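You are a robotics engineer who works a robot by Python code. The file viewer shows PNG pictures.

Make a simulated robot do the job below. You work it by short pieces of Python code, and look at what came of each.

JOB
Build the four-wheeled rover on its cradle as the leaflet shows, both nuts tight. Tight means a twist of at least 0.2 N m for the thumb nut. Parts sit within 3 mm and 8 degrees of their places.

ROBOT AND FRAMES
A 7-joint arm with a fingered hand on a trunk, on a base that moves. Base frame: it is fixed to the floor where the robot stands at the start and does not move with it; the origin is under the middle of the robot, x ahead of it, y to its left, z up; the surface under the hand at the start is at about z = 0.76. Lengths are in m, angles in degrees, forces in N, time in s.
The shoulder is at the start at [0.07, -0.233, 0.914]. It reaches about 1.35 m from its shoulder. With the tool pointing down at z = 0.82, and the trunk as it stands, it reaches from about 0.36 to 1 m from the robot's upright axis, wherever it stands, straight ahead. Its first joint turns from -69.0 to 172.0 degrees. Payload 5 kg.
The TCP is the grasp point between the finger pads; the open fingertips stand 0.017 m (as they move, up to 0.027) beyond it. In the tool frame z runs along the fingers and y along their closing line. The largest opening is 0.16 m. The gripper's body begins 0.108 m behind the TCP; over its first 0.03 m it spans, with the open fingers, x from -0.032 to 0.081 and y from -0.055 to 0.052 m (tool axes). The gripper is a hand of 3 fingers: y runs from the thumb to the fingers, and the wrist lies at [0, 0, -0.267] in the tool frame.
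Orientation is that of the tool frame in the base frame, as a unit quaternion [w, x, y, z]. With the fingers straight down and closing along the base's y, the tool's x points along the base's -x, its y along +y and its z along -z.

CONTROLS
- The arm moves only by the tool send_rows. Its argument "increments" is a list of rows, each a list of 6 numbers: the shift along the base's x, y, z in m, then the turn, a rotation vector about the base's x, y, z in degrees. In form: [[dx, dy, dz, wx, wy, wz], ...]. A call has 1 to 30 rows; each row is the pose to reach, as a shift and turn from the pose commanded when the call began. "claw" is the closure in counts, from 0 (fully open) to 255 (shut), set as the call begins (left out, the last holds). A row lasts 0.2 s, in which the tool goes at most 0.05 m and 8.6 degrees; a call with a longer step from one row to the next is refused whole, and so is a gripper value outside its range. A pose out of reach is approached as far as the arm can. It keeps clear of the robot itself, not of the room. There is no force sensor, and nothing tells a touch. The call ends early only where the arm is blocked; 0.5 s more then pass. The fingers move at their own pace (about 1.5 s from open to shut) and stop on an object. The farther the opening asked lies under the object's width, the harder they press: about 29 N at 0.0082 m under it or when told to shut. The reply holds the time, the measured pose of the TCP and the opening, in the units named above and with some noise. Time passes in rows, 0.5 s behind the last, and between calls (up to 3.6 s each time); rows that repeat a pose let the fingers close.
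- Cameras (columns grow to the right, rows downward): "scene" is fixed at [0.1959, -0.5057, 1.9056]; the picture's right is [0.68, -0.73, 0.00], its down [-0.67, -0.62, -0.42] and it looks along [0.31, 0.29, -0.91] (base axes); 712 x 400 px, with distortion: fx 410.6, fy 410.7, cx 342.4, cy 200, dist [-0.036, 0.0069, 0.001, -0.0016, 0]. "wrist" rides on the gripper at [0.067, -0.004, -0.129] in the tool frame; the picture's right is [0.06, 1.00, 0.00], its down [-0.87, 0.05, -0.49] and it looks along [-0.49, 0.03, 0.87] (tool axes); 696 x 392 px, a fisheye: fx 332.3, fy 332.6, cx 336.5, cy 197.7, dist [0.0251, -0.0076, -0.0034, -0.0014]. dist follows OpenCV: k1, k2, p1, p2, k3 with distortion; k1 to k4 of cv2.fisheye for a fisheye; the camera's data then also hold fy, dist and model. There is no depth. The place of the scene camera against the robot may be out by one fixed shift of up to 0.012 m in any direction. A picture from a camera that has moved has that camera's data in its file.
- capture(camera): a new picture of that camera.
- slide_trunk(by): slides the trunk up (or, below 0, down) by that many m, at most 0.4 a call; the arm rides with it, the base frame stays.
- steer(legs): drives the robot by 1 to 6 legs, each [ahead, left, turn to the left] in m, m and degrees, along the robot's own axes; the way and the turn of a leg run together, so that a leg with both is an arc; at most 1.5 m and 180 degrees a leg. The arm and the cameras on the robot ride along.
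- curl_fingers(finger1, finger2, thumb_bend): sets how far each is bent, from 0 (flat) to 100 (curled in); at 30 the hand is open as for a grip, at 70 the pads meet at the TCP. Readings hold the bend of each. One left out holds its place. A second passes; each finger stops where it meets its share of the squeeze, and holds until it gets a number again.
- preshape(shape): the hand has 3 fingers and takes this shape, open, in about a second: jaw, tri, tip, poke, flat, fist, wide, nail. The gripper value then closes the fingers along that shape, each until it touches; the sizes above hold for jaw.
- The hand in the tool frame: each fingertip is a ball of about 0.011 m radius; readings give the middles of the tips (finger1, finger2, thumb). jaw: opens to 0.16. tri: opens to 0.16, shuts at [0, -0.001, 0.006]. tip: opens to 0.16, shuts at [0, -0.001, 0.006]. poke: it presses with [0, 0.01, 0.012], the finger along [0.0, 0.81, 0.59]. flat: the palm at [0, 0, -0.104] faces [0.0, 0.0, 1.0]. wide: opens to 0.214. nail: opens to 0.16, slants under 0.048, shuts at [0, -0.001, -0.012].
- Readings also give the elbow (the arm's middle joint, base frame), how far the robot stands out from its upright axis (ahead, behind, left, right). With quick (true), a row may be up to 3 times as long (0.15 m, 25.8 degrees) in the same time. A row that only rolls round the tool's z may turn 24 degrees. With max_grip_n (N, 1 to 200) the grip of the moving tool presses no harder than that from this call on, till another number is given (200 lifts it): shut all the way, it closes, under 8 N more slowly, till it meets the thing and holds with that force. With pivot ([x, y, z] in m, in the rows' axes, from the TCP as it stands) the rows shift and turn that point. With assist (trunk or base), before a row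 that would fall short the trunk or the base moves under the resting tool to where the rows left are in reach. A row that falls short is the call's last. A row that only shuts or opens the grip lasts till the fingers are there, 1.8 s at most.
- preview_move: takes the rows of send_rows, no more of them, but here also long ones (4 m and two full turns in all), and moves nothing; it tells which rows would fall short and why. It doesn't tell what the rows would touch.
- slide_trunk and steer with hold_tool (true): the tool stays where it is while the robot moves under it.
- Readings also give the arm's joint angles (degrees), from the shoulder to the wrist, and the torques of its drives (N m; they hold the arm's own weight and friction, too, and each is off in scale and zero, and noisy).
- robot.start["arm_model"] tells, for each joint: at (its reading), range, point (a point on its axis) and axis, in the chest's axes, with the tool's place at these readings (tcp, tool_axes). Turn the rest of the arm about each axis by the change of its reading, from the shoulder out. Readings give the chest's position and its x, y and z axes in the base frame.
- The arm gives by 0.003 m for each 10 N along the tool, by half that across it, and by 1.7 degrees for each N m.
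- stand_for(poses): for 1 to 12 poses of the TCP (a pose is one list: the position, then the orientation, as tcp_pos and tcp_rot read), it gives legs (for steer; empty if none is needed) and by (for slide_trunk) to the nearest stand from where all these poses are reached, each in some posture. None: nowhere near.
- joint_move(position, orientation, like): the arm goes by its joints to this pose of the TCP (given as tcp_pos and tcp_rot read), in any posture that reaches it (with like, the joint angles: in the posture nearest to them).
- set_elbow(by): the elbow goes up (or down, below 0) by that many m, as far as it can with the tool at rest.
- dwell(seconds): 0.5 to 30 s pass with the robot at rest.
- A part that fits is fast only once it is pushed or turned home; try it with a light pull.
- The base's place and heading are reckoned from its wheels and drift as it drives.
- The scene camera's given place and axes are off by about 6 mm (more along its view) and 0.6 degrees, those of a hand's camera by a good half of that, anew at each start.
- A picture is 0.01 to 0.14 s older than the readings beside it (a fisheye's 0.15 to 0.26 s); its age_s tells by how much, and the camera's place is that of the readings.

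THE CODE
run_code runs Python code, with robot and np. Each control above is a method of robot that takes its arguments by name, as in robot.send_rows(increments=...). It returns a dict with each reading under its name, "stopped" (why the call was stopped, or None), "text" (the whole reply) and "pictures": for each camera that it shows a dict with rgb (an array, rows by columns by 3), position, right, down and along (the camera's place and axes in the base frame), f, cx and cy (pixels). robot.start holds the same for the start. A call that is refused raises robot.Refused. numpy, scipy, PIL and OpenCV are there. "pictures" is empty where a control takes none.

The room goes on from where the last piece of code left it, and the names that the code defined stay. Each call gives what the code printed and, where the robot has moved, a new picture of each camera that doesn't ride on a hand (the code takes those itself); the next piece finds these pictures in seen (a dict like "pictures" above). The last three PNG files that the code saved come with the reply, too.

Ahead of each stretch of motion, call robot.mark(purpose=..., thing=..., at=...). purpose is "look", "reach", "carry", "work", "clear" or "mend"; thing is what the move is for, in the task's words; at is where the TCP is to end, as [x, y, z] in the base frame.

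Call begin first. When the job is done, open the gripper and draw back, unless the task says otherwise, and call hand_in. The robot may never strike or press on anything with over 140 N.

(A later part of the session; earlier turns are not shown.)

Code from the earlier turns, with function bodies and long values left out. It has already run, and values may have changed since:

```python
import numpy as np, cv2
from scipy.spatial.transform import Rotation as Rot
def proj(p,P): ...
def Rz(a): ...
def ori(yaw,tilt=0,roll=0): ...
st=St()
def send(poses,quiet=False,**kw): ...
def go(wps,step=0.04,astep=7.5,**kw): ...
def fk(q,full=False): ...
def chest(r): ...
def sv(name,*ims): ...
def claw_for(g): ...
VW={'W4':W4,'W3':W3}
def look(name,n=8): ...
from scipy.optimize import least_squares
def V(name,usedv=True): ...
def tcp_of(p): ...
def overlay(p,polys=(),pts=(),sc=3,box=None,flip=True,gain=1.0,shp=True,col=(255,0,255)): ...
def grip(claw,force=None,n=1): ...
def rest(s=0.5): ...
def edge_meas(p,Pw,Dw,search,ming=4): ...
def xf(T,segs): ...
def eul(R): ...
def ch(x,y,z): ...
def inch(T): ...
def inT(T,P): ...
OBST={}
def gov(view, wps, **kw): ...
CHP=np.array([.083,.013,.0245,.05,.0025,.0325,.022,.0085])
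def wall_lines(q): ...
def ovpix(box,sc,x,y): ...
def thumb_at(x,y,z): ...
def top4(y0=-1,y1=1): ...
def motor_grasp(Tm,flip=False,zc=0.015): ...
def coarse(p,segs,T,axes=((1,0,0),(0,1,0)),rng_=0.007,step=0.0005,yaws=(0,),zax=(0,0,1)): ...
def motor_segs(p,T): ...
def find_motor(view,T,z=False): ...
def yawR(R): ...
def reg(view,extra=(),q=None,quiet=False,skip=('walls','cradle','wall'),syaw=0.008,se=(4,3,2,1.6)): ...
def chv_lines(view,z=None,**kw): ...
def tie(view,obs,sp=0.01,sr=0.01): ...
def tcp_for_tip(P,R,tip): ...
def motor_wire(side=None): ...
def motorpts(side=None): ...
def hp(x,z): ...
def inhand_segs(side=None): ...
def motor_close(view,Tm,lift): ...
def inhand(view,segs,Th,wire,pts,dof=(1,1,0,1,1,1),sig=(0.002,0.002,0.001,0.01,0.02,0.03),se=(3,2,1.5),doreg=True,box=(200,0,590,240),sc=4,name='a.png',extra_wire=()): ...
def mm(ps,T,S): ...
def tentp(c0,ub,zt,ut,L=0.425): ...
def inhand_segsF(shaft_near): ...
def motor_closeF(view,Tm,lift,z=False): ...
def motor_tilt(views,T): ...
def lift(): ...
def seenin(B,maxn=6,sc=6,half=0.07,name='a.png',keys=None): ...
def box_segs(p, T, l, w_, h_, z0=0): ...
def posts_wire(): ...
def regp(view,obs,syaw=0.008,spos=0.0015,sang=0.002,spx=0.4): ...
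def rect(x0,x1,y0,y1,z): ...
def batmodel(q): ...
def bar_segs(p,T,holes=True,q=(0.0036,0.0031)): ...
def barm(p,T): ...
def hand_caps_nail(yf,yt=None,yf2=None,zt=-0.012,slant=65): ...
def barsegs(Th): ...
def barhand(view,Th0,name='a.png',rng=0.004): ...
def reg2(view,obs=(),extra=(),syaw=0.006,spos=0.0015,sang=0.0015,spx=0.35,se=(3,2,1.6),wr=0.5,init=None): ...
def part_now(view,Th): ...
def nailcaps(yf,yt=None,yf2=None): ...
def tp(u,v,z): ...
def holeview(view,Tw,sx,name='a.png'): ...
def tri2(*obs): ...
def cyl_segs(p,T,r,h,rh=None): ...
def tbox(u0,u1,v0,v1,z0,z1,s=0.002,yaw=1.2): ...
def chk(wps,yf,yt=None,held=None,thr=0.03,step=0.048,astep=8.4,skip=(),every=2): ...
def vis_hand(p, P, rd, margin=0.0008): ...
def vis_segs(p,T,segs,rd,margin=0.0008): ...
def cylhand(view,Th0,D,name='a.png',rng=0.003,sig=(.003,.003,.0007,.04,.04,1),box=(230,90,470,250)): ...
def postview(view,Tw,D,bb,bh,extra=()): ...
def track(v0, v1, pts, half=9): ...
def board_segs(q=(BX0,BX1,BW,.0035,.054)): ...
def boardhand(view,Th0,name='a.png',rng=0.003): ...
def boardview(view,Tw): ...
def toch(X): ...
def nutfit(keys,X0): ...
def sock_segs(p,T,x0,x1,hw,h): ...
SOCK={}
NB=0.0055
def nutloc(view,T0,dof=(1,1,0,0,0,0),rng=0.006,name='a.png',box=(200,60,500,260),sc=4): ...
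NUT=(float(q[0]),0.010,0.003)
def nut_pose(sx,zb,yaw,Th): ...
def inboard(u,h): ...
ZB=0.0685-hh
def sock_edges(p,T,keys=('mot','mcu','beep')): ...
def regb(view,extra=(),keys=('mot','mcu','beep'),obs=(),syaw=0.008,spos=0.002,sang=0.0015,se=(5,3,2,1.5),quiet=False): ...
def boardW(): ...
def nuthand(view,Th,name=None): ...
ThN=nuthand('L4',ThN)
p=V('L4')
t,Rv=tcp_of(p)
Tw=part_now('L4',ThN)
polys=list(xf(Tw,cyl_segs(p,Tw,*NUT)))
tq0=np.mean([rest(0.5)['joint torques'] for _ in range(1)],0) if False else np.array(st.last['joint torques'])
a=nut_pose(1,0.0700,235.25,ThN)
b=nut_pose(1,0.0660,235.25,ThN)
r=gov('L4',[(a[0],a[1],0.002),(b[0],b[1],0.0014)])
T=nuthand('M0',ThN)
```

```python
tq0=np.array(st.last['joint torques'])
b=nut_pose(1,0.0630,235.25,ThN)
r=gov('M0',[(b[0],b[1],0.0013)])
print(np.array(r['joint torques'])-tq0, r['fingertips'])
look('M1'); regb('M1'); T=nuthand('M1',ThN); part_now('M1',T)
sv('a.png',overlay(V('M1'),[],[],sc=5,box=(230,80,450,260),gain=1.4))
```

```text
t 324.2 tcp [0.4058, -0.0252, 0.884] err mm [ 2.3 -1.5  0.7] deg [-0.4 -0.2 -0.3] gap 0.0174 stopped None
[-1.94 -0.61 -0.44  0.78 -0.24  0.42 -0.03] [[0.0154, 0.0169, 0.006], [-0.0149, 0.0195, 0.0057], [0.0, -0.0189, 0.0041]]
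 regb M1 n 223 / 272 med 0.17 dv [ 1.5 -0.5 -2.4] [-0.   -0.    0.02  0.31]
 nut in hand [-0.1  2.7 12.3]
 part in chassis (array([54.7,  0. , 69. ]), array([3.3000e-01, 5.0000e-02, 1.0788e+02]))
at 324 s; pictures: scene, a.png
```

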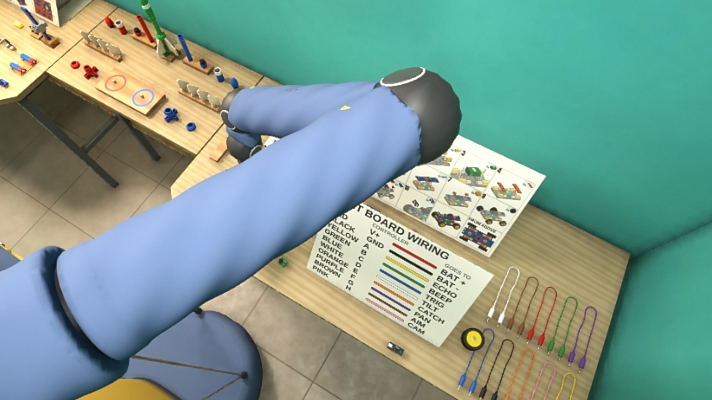

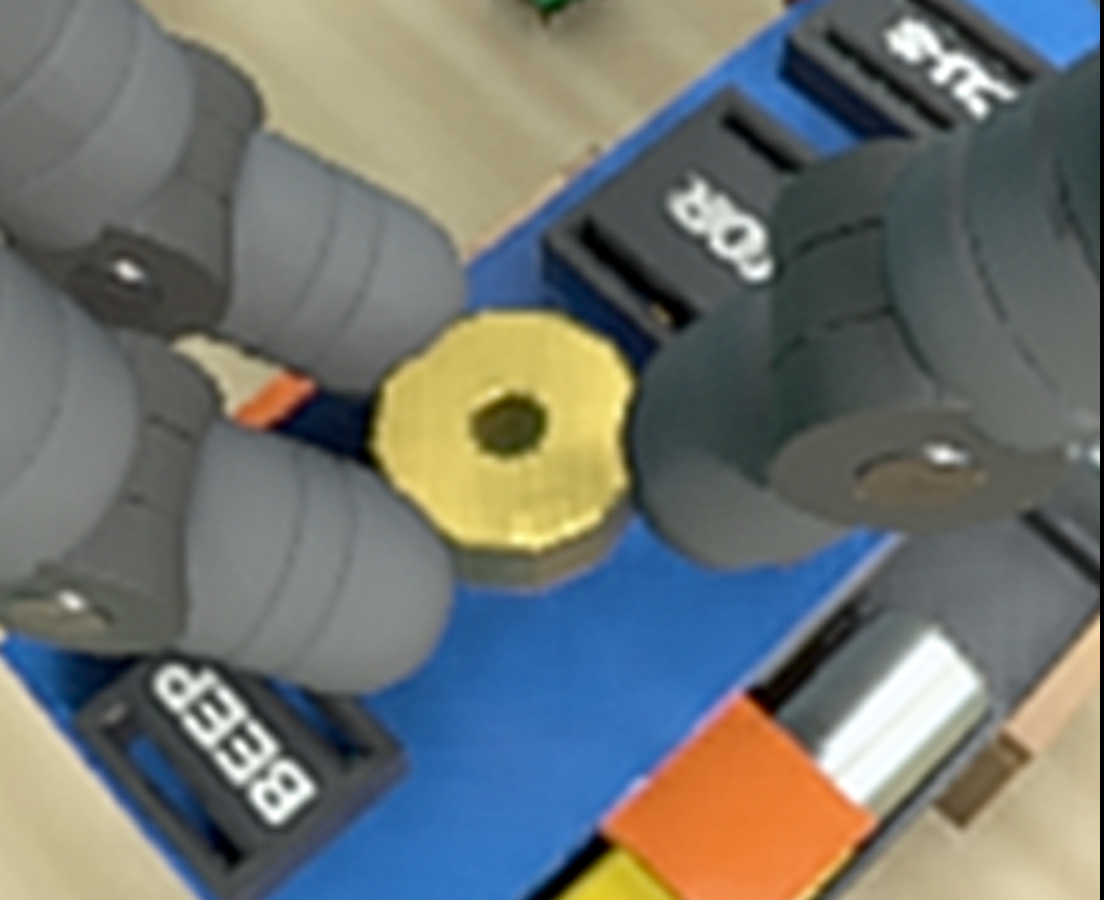

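```python
def jac(r):
    c,C=chest(r); p_,R_,pts,axs=fk(np.array(r['joint angles'],float),True)
    J=np.zeros((6,7))
    for i in range(7):
        J[:3,i]=C@np.cross(axs[i],p_-pts[i]); J[3:,i]=C@axs[i]
    return J
def force(r,r0,show=True):
    # force that the tool puts on the surroundings (pure force at TCP), from torque change
    J=jac(r); d=np.array(r['joint torques'])-np.array(r0['joint torques']); w=1/np.array([.8,.6,.5,.4,.12,.12,.06])
    F=np.linalg.lstsq((J[:3].T*w[:,None])[:6],(d*w)[:6],rcond=None)[0]
    if show: print('  F(chassis axes)',np.round(st.CH[1].T@F,1),'resid',np.round(d-J[:3].T@F,2))
    return F
L=st.log
force(L[-2],L[-3]);force(L[-1],L[-3]);force(L[-1],L[-2])
print(np.round(jac(L[-1]),2))
```

```text
F(chassis axes) [-1.2 -0.1 -1.1] resid [ 0.06 -0.24 -0.27  0.46  0.   -0.11  0.01]
  F(chassis axes) [-2.9 -0.4 -1.6] resid [-0.5  -0.78  0.11  0.34 -0.06 -0.12 -0.02]
  F(chassis axes) [-1.7 -0.2 -0.5] resid [-0.57 -0.55  0.38 -0.11 -0.06 -0.01 -0.03]
[[ 0.64  0.24  0.17 -0.62 -0.02 -0.27 -0.  ]
 [ 0.15 -0.51  0.61  0.05  0.35 -0.02 -0.  ]
 [ 0.52 -0.01  0.34  0.11 -0.   -0.    0.  ]
 [ 0.23 -0.05  0.97  0.18  0.96 -0.06  0.  ]
 [-0.97 -0.01 -0.24  0.59  0.05  1.   -0.01]
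 [-0.   -1.   -0.04  0.78 -0.27 -0.01 -1.  ]]
at 324 s; pictures: none, as the robot has not moved
```

```python
r0=st.log[-3]
r=go([(st.p+[0.0003,0,-0.003],None,0.0012)])
force(r,r0); print(r['fingertips'])
look('M2'); regb('M2'); T=nuthand('M2',ThN); part_now('M2',T)
sv('a.png',overlay(V('M2'),[],[],sc=5,box=(230,80,450,260),gain=1.4))
```

```text
t 325.1 tcp [0.4045, -0.0241, 0.8818] err mm [ 0.7 -0.4  1.5] deg [-0.2 -0.4 -0.3] gap 0.0176 stopped None
  F(chassis axes) [-1.4 -0.6 -7.2] resid [-0.2  -0.7  -0.08  0.38 -0.04 -0.12 -0.11]
[[0.0147, 0.0173, 0.0048], [-0.015, 0.0179, 0.0068], [0.0, -0.0189, 0.0041]]
 regb M2 n 222 / 266 med 0.16 dv [ 0.3  1.2 -2.3] [ 0.02 -0.01 -0.01 -0.26]
 nut in hand [-0.5  2.7 12.5]
 part in chassis (array([54.5, -0. , 67.4]), array([2.8000e-01, 3.0000e-02, 1.0729e+02]))
at 325 s; pictures: scene, a.png
```

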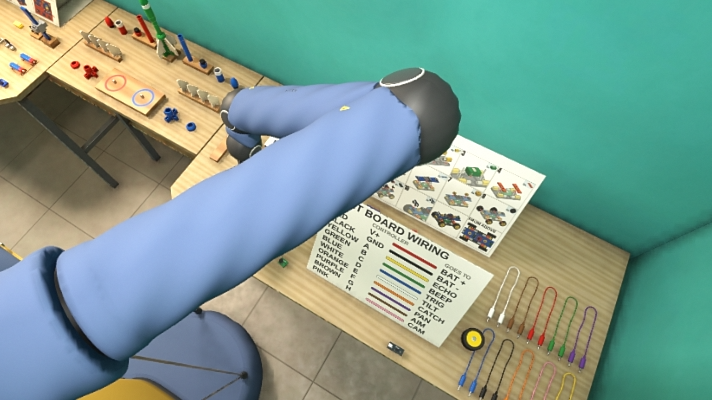

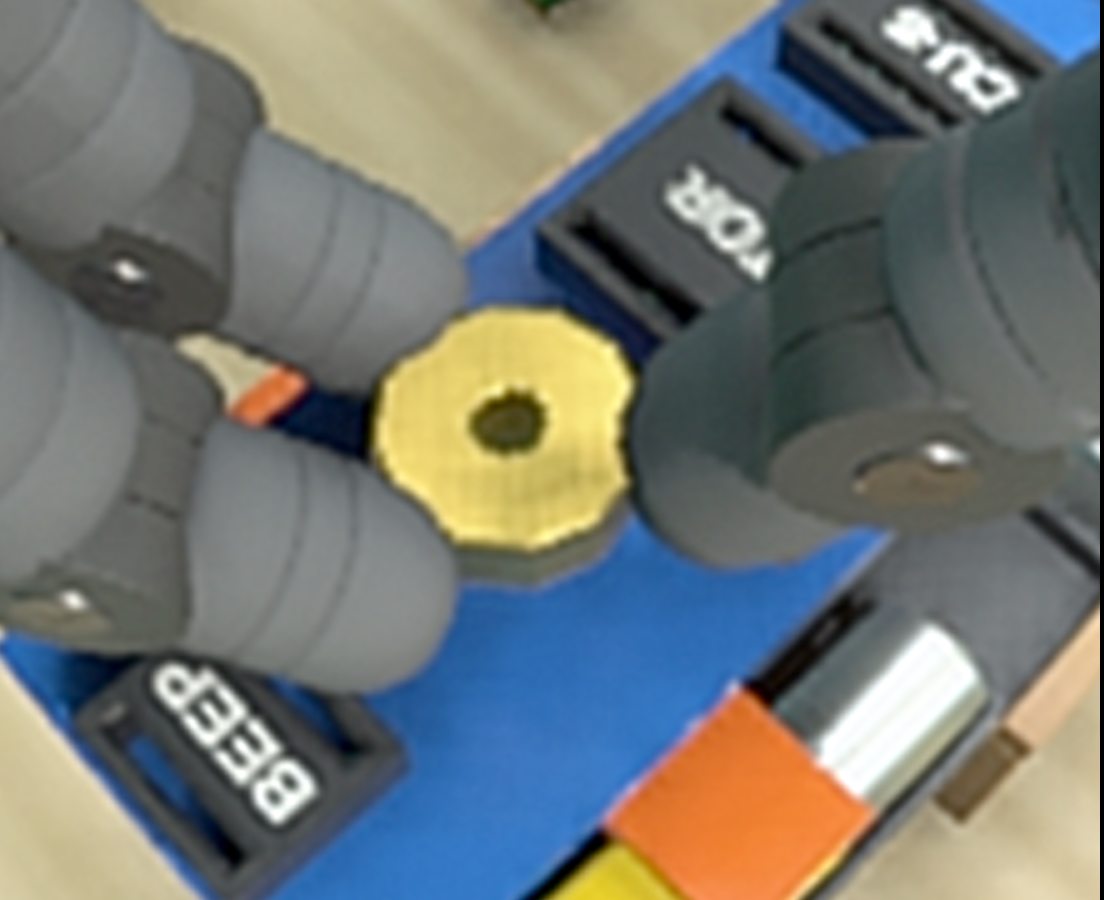

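```python
p=V('M2'); t,Rv=tcp_of(p)
print(SOCK)
for nm,c,rr in (('f1',[.015,.0173,.0057],.0102),('f2',[-.015,.0185,.006],.0102),('th',[0,-.0189,.0045],.0117)):
    X=t+Rv@np.array(c); xc=st.CH[1].T@(X-st.CH[0]); d=np.linalg.norm(OBST['sock']-X,axis=1).min()-rr
    print(nm,np.round(xc*1000,1),'gap to sockets',round(d*1000,1))
a=overlay(V('M1'),[],[],sc=5,box=(230,80,450,260),gain=1.6); b=overlay(V('M2'),[],[],sc=5,box=(230,80,450,260),gain=1.6)
sv('a.png',np.hstack([a[300:800,0:800],b[300:800,0:800]]))
```

```text
{'mot': array([0.00069334, 0.03168853, 0.02091491, 0.0084189 ]), 'mcu': array([-0.03055156, -0.00966529,  0.02146472,  0.00884845]), 'beep': array([0.08022415, 0.1029864 , 0.01198325, 0.00824251]), 'sens': array([-0.092 , -0.084 ,  0.011 ,  0.0085])}
f1 [75.8 -0.6 74.2] gap to sockets 0.7
f2 [ 54.3 -21.5  74. ] gap to sockets 14.4
th [40.4 16.3 75.4] gap to sockets 2.5
at 325 s; pictures: a.png
```

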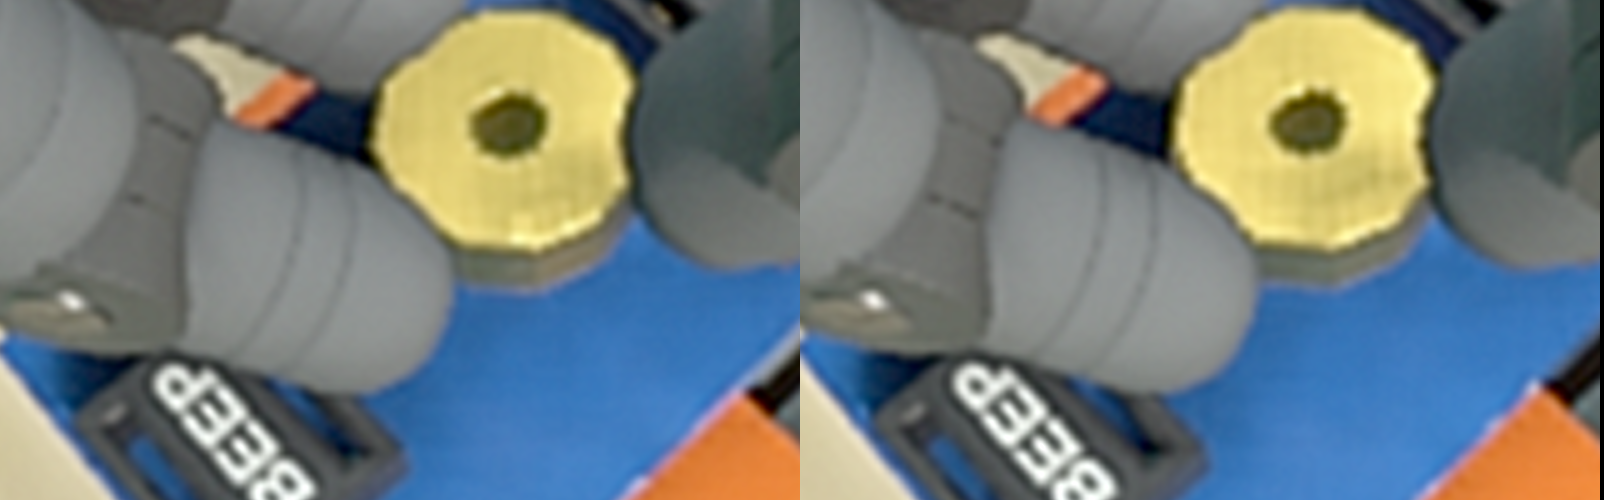

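```python
robot.mark(purpose='reach',thing='thumb nut, by its top rim clear of the sockets',at=list(map(float,st.p+[0,0,0.005])))
go([(st.p+[0,0,0.002],None)])
r=go([(st.p+[0,0,0.003],None,0.0015)],claw=claw_for(0.028))
force(r,r0); print(r['fingertips'])
look('M3'); regb('M3')
best=[]
p=V('M3')
T0=(ch(.054,0,0.064),st.CH[1])
for zz in np.arange(0.060,0.0690,0.0005):
    T=(ch(.054,0,zz),st.CH[1])
sv('b.png',overlay(V('M3'),[],[],sc=5,box=(230,80,450,260),gain=1.4))
T=nutloc('M3',T0,dof=(1,1,1,0,0,0),rng=0.003,box=(230,80,450,260),sc=5); print(inch(T))
```

```text
t 325.5 tcp [0.4048, -0.0241, 0.882] err mm [ 1.  -0.4 -0.3] deg [-0.3 -0.5 -0.2] gap 0.0176 stopped None
t 326.5 tcp [0.4055, -0.0242, 0.8842] err mm [ 1.7 -0.5 -1.1] deg [-0.4 -0.4 -0.2] gap 0.0277 stopped None
  F(chassis axes) [-0.  -0.3 -2.2] resid [ 0.23 -0.31 -0.37  0.49  0.01 -0.12 -0.09]
[[0.0145, 0.0218, 0.0056], [-0.0156, 0.0245, 0.0062], [-0.0003, -0.0242, 0.0038]]
 regb M3 n 241 / 284 med 0.15 dv [ 1.   1.2 -1.6] [ 0.01 -0.01 -0.02 -0.4 ]
 view 0 n 76 / 88 med|e| 0.38 per edge [0.0, -0.5, -0.5, 0.4, -0.7]
 sd [0.12 0.19 0.44] par []
[ 0.3942 -0.1045  0.8652] disc underside in tool [-1.4  2.8 17.6]
(array([54.6, -1.1, 64.5]), array([0., 0., 0.]))
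at 327 s; pictures: scene, b.png, a.png
```

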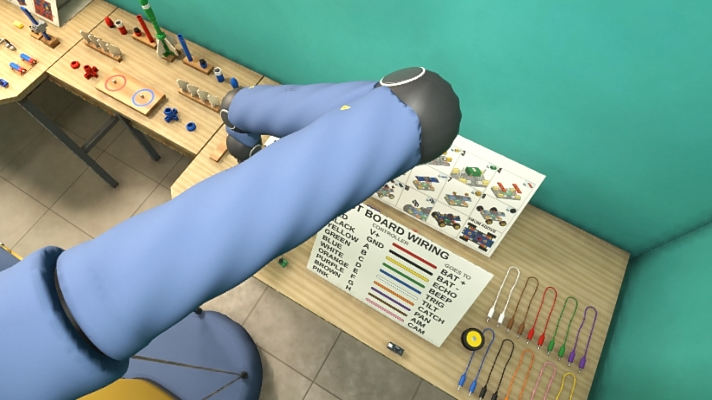

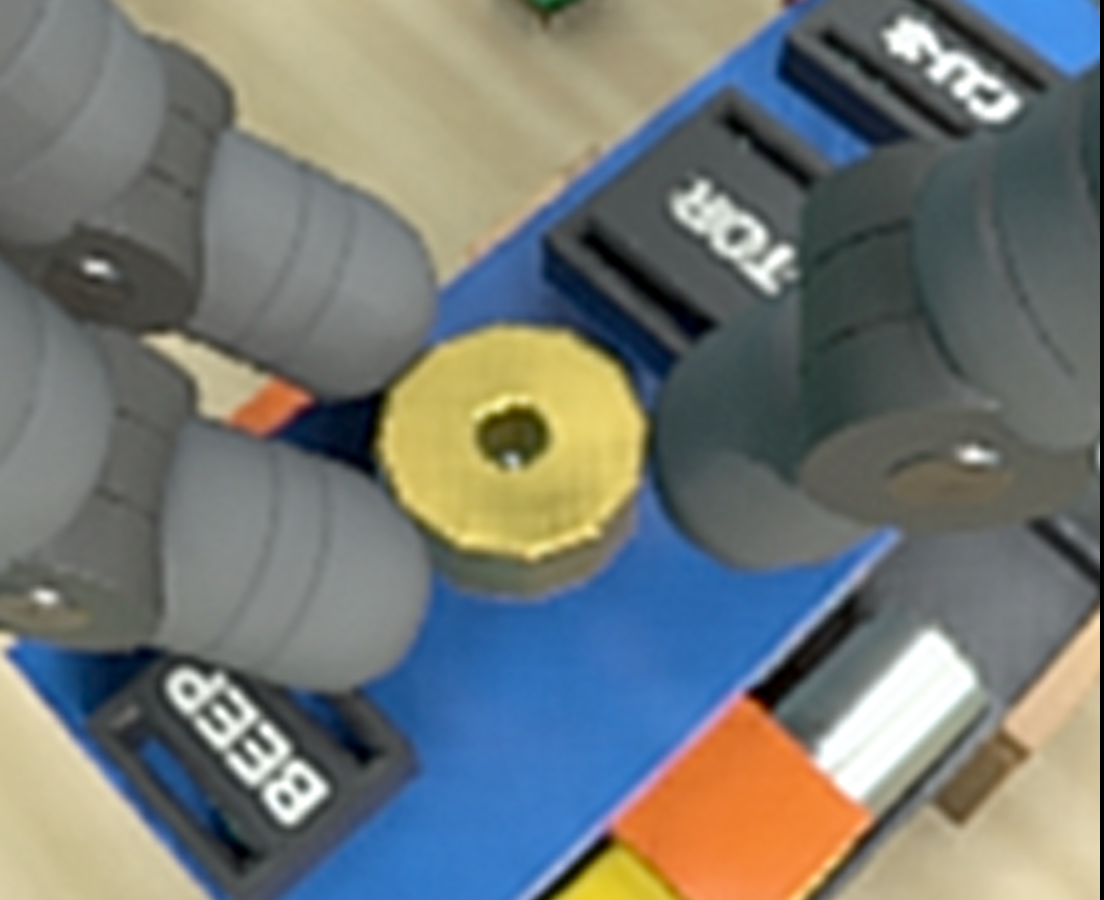

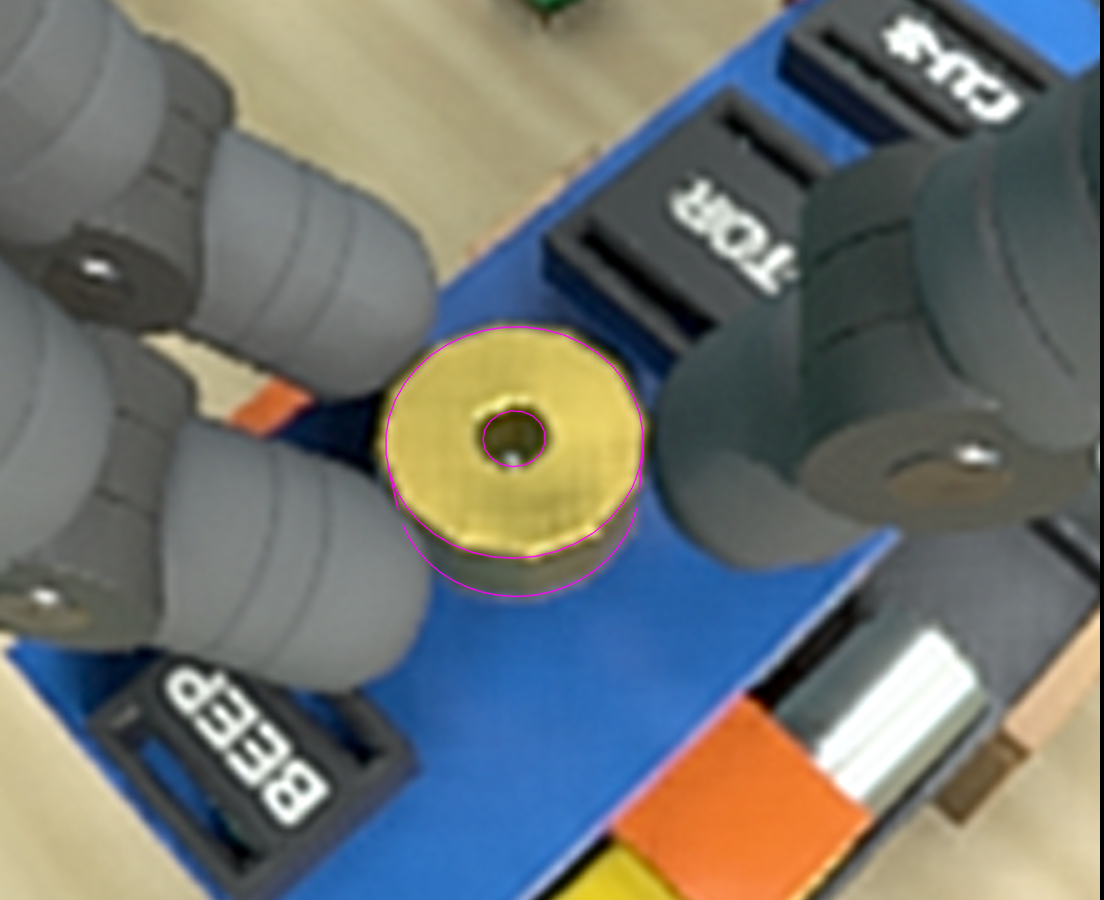

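```python
def nuttop(view,z0,sx=1,r=0.0127,show=False):
    # fit bore + rim circles in the plane z0 (chassis), return centre in chassis and the ray
    p=V(view); T=(ch(sx*.054,0,z0),st.CH[1]); 
    best=None
    th=np.radians(np.arange(0,360,6)); 
    x=np.array([0,0,r,0.0034])
    Tc=coarse(p,[np.c_[rr*np.cos(th[i:i+2]),rr*np.sin(th[i:i+2]),[0,0]] for rr in (r,0.0034) for i in range(len(th)-1)],T,rng_=0.003)
    c0=st.CH[1].T@(Tc[0]-T[0]); x[:2]=c0[:2]
    def pts(x):
        P=np.r_[np.c_[x[0]+x[2]*np.cos(th),x[1]+x[2]*np.sin(th),0*th],np.c_[x[0]+x[3]*np.cos(th),x[1]+x[3]*np.sin(th),0*th]]
        return inT(T,P)
    Dw=np.tile(np.c_[-np.sin(th),np.cos(th),0*th],(2,1))@T[1].T
    for s_ in (2.5,1.5,1.2):
        Pw=pts(x); m,n,ok=edge_meas(p,Pw,Dw,s_,ming=10); ok&=vis_hand(p,Pw,VW[view]['rd'],0.0003)
        x=least_squares(lambda x:((proj(p,pts(x))-m)*n).sum(1)[ok],x,loss='cauchy',f_scale=0.4,x_scale=0.001).x
    X=inT(T,np.array([[x[0],x[1],0]]))[0]; c=st.CH[1].T@(X-st.CH[0]); d=st.CH[1].T@(p['position']-X); d=d/d[2]
    s=-(d[:2]@(c[:2]-[sx*.0543,0]))/(d[:2]@d[:2])
    print(view,'centre',np.round(c*1000,1),'r',np.round(x[2:]*1000,2),'n',ok.sum(),'on stud axis: top z',round((c[2]+s)*1000,1),'miss',np.round((c[:2]+s*d[:2]-[sx*.0543,0])*1000,1))
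    if show: sv('a.png',overlay(p,[pts(x)[:60],pts(x)[60:]],sc=5,box=(230,80,450,260),gain=1.4))
    return c,d
for v,z in (('L4',.0864),('M0',.082),('M1',.079),('M2',.0774),('M3',.075)): nuttop(v,z,show=True)
```

```text
L4 centre [54.6  0.7 86.4] r [12.37  3.48] n 93 on stud axis: top z 84.9 miss [-0.1  0.1]
M0 centre [54.8  0.3 82. ] r [12.38  3.49] n 95 on stud axis: top z 80.8 miss [ 0.2 -0.1]
M1 centre [54.8 -0.2 79. ] r [12.35  3.43] n 95 on stud axis: top z 78.6 miss [ 0.4 -0.3]
M2 centre [54.7 -0.3 77.4] r [12.34  3.43] n 88 on stud axis: top z 77.4 miss [ 0.4 -0.3]
M3 centre [54.7 -1.  75. ] r [12.32  3.4 ] n 108 on stud axis: top z 76.1 miss [ 0.8 -0.6]
at 327 s; pictures: a.png
```

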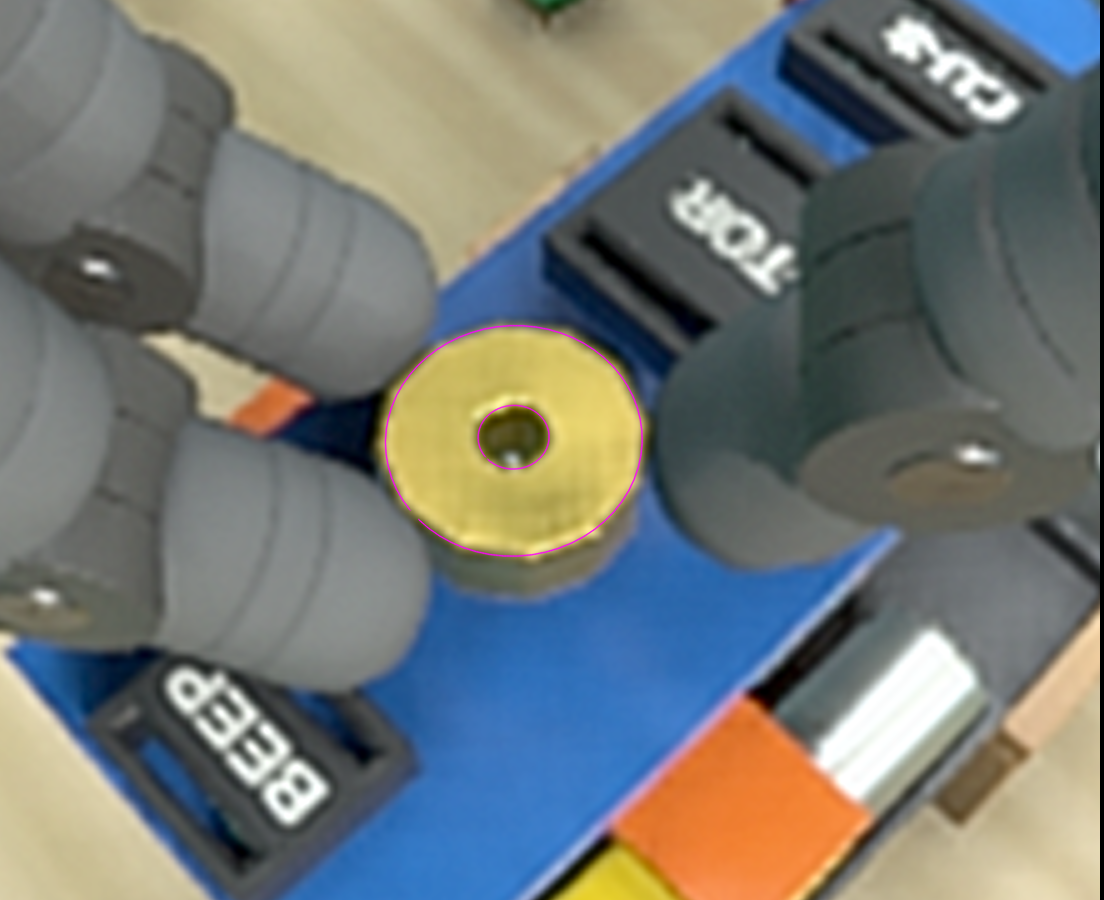

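```python
t,Rv=tcp_of(V('M3')); print(np.round(st.CH[1].T@(t-st.CH[0])*1000,1))
tgt=ch(.0544,0,.0820)
robot.mark(purpose='reach',thing='thumb nut on the rear stud',at=list(map(float,tgt)))
gov('M3',[(tgt,ori(235.25),0.002)])
r=grip(claw_for(0.006),10); r1=r; force(r,r0)
def roll(deg,per=20,dz=0.0,**kw):
    n=int(np.ceil(abs(deg)/per)); ax=-st.R[:,2]
    P_=[(st.p+ax*dz*i/n,Rot.from_rotvec(ax*np.radians(deg*i/n)).as_matrix()@st.R) for i in range(1,n+1)]
    return send(P_,**kw)
robot.mark(purpose='work',thing='screw the thumb nut onto the rear stud',at=list(map(float,tgt)))
r=roll(-120,15); force(r,r0); print(r['joint torques'],r['joint angles'],r['fingertips'])
look('M4'); regb('M4'); nuttop('M4',0.0745,show=True)
t,Rv=tcp_of(V('M4')); print(np.round(st.CH[1].T@(t-st.CH[0])*1000,1))
```

```text
[53.9  2.  82.1]
t 327.4 tcp [0.4057, -0.0269, 0.8853] err mm [ 0.9 -1.4  0.1] deg [-0.  -0.  -0.3] gap 0.0276 stopped None
t 328.4 tcp [0.4054, -0.0267, 0.8852] err mm [ 0.6 -1.2  0. ] deg [-0.  -0.  -0.4] gap 0.0194 stopped None
   tips [[0.015, 0.0184, 0.0064], [-0.0152, 0.0173, 0.0047], [-0.0001, -0.0201, 0.0037]] bend [66.0, 67.0, 65.0]
  F(chassis axes) [ 1.4 -2.  -3. ] resid [ 0.06 -0.82 -0.22  0.35 -0.04 -0.11 -0.06]
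t 330.4 tcp [0.4068, -0.0253, 0.8876] err mm [2.  0.2 2.4] deg [ 0.1 -0.1 -0.7] gap 0.0175 stopped None
  F(chassis axes) [-5.5 -3.5 -2.8] resid [-2.    0.77  0.54  1.   -0.   -0.23 -0.04]
[38.08, 0.21, 13.36, 8.67, -1.82, 0.57, 0.6] [78.7, 32.4, -113.3, 111.2, -65.3, -19.3, -25.8] [[0.0149, 0.017, 0.0052], [-0.0153, 0.0158, 0.0054], [-0.0001, -0.0201, 0.0037]]
 regb M4 n 54 / 225 med 0.57 dv [ 0.2  2.3 -0.1] [ 0.01 -0.    0.    0.32]
M4 centre [55.1  0.3 74.5] r [12.56  3.4 ] n 98 on stud axis: top z 74.5 miss [0.8 0.3]
[54.6  1.7 85.7]
at 330 s; pictures: scene, a.png
```

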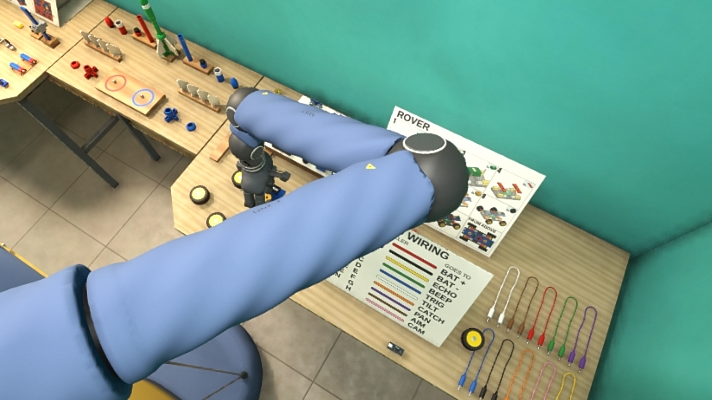

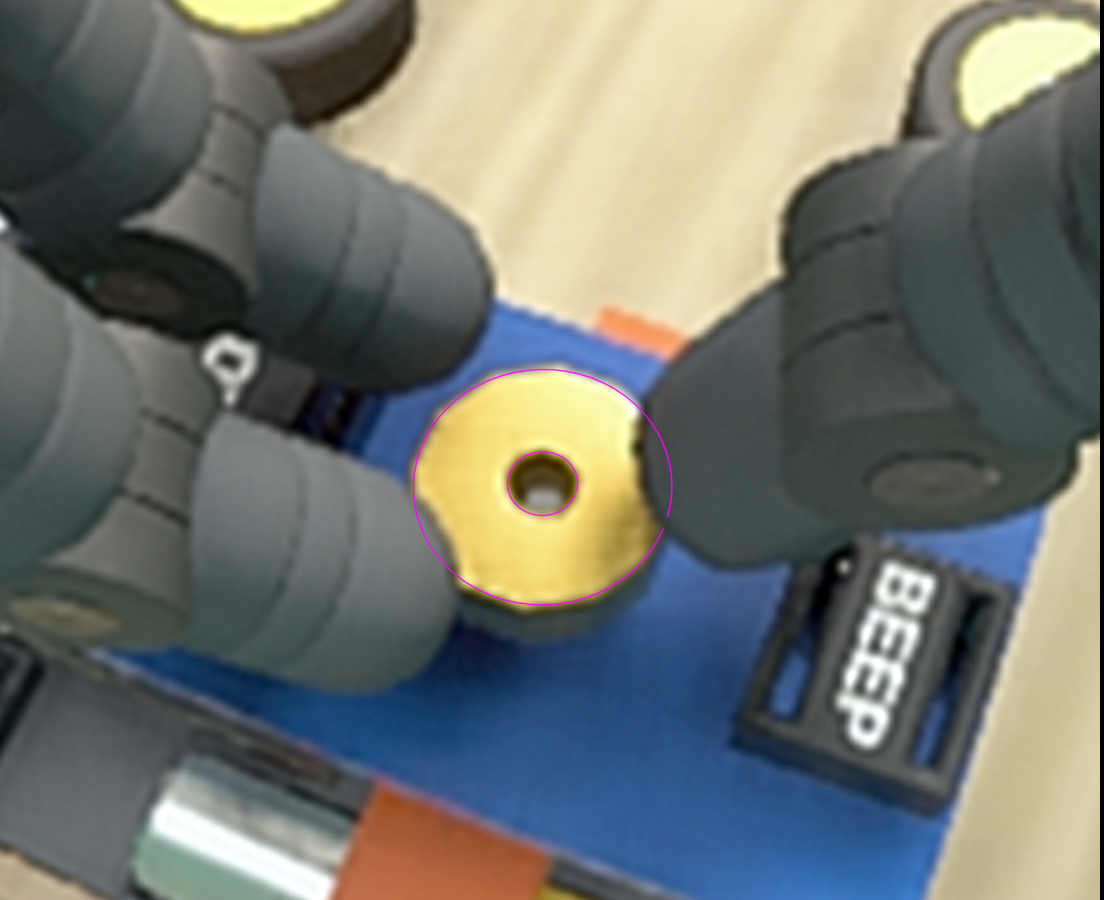

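```python
look('M4'); regb('M4',se=(9,6,4,3,2,1.5)); nuttop('M4',0.0745,show=True)
p=V('M4'); t,Rv=tcp_of(p); print(np.round(st.CH[1].T@(t-st.CH[0])*1000,1), eul(Rv))
sv('b.png',overlay(p,[],st.regpts[::2],sc=2.3,gain=1.3))
```

```text
regb M4 n 58 / 225 med 0.59 dv [ 0.7  3.  -0.9] [ 0.01 -0.    0.    0.3 ]
M4 centre [55.7  0.5 74.5] r [12.48  3.38] n 100 on stud axis: top z 74.5 miss [1.4 0.5]
[55.1  2.3 84.8] [-1.7993e+02  1.2000e-01 -6.4340e+01]
at 330 s; pictures: a.png, b.png
```

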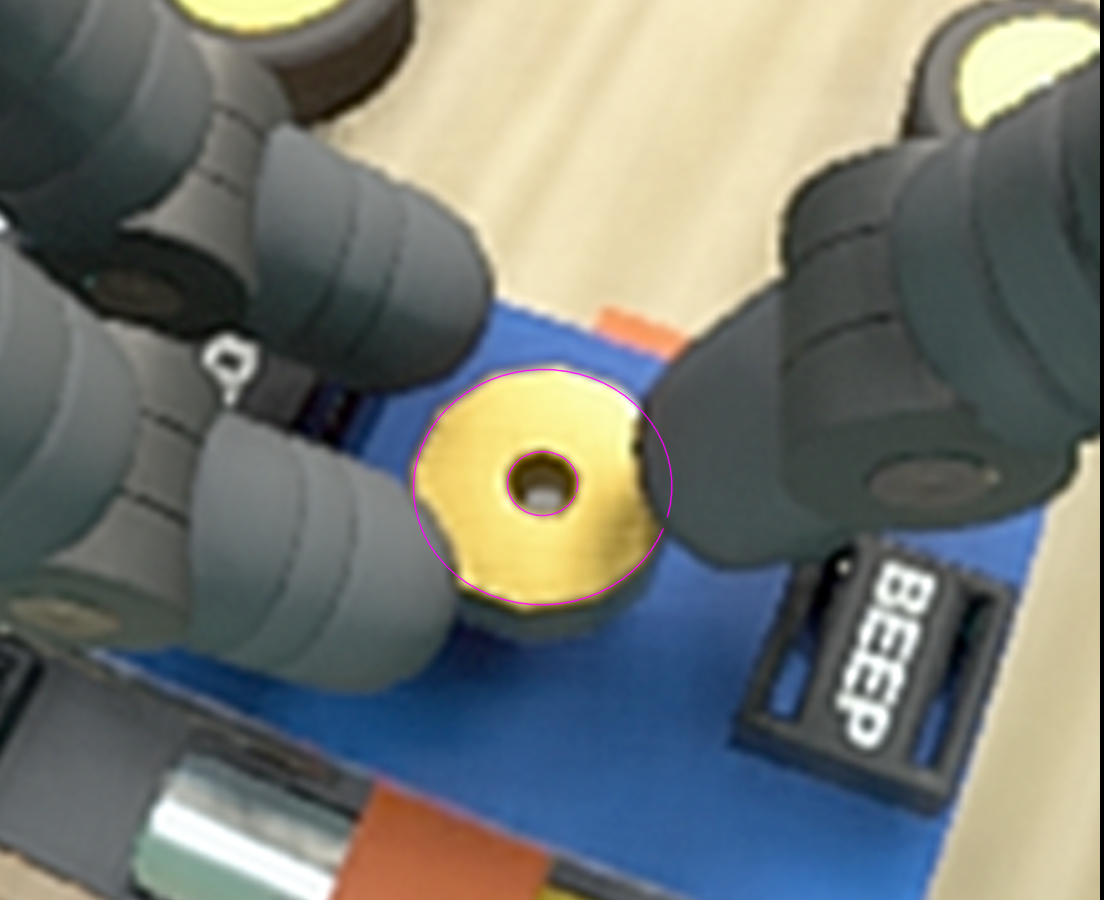

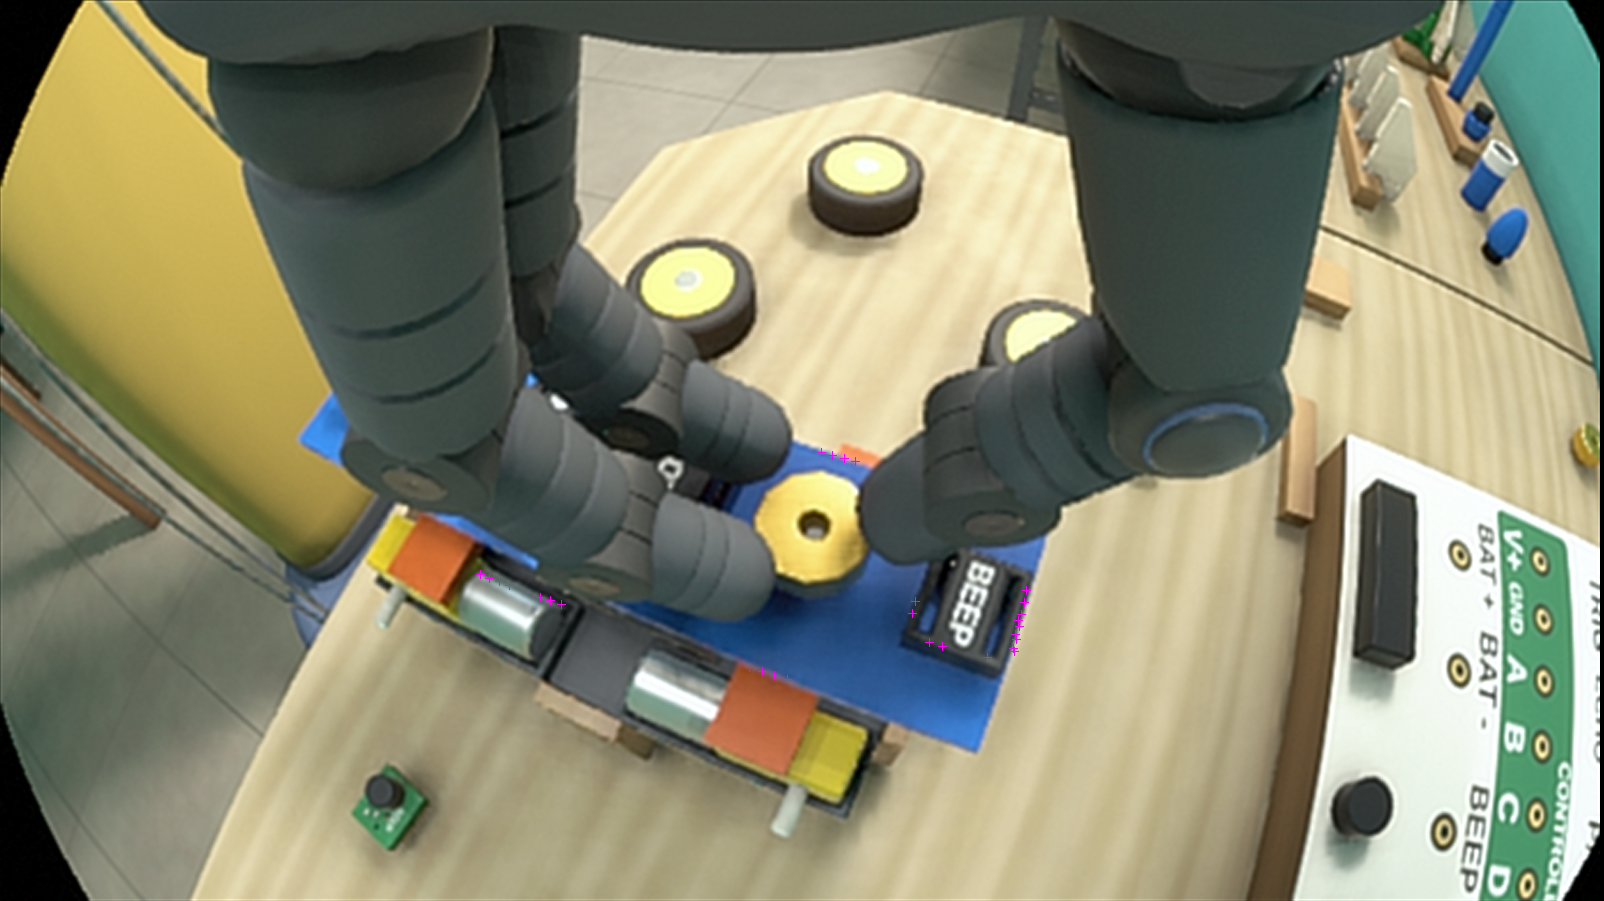

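```python
st.dv['M4']=np.r_[st.CH[1]@np.array([0.0005,0.0012,-0.002]),0,0,0]
p=V('M4')
polys=list(boardW())
try: polys+=list(wall_lines(CHP))
except Exception as e: print(e)
sv('b.png',overlay(p,polys,[],sc=2.3,gain=1.3))
sv('a.png',overlay(p,polys,[],sc=4,gain=1.5,box=(220,20,580,250)))
```

```text
at 330 s; pictures: b.png, a.png
```

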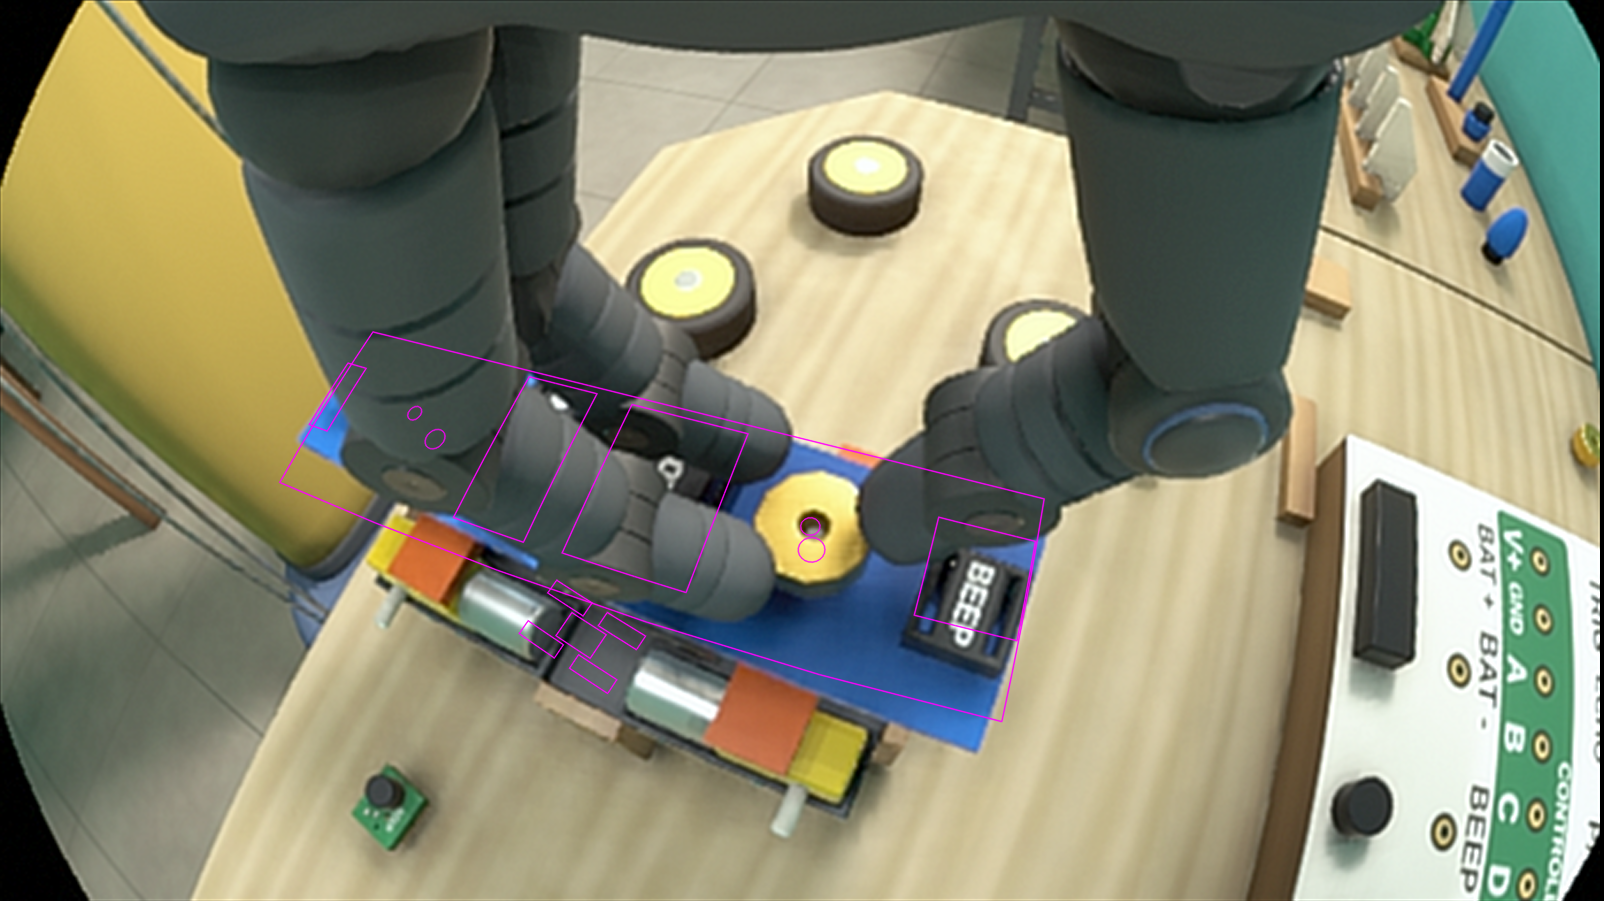

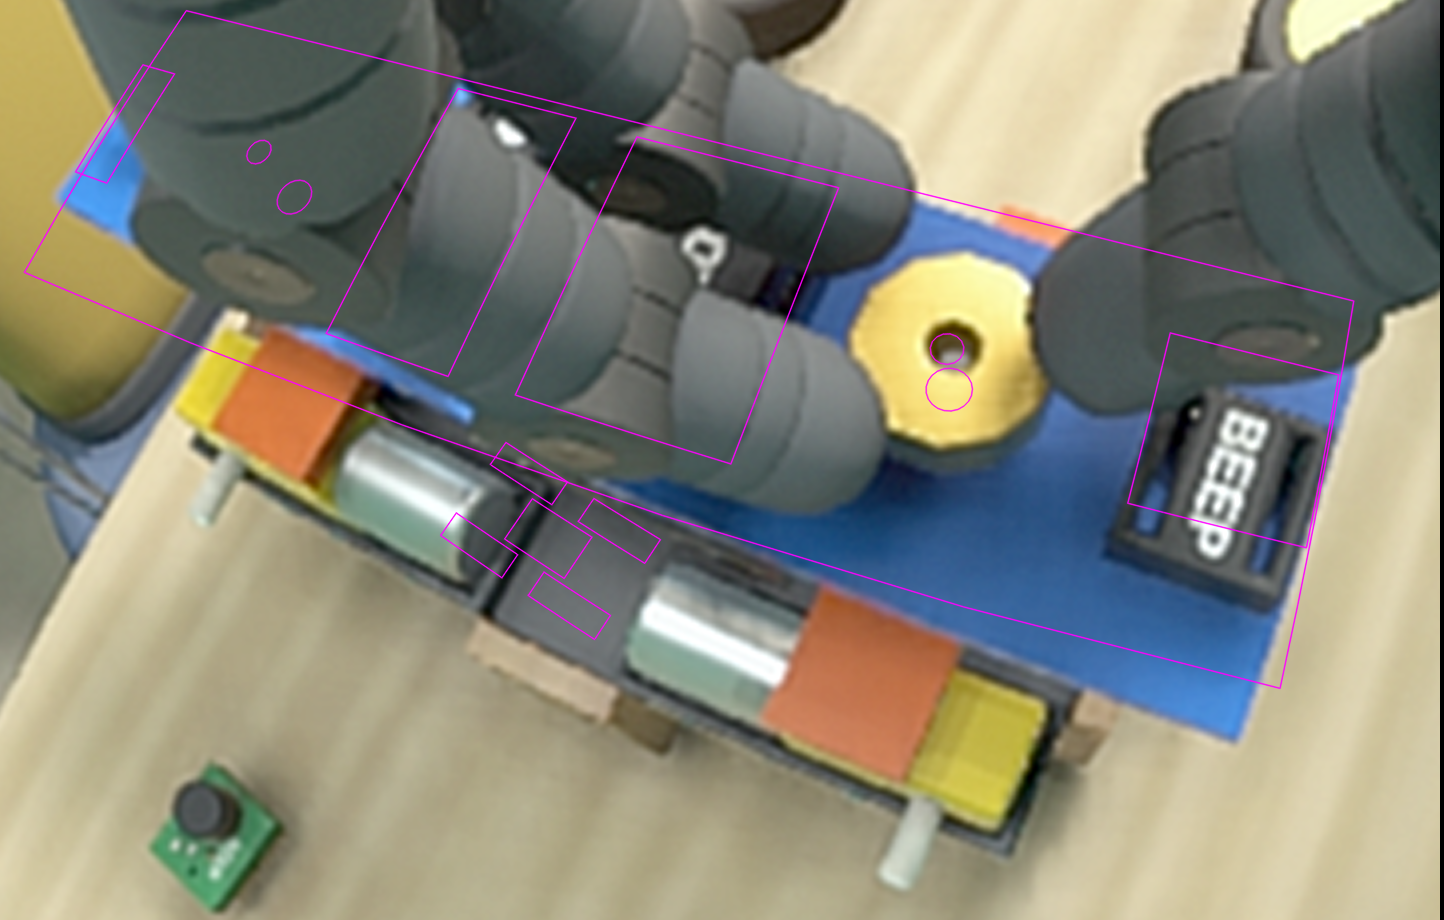

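```python
print(VW['M4'].get('age_s'), VW['M3'].get('age_s'), VW['M2'].get('age_s'))
def dvyaw(view,a,base=(0.0005,0.0012,-0.002)):
    p=V(view,False); t,_=tcp_of(p); pos=p['position']
    return np.r_[Rz(a)@(pos-t)-(pos-t)+st.CH[1]@np.array(base),0,0,np.radians(a)]
st.dv['M4']=dvyaw('M4',8.0); p=V('M4')
pts=np.r_[OBST['testboard'][::7],OBST['strip1'][::5],OBST['rest'][::5],OBST['cradle'][::5]]
sv('b.png',overlay(p,list(boardW()),pts,sc=2.3,gain=1.3))
```

```text
0.234 0.225 0.238
at 330 s; pictures: b.png
```

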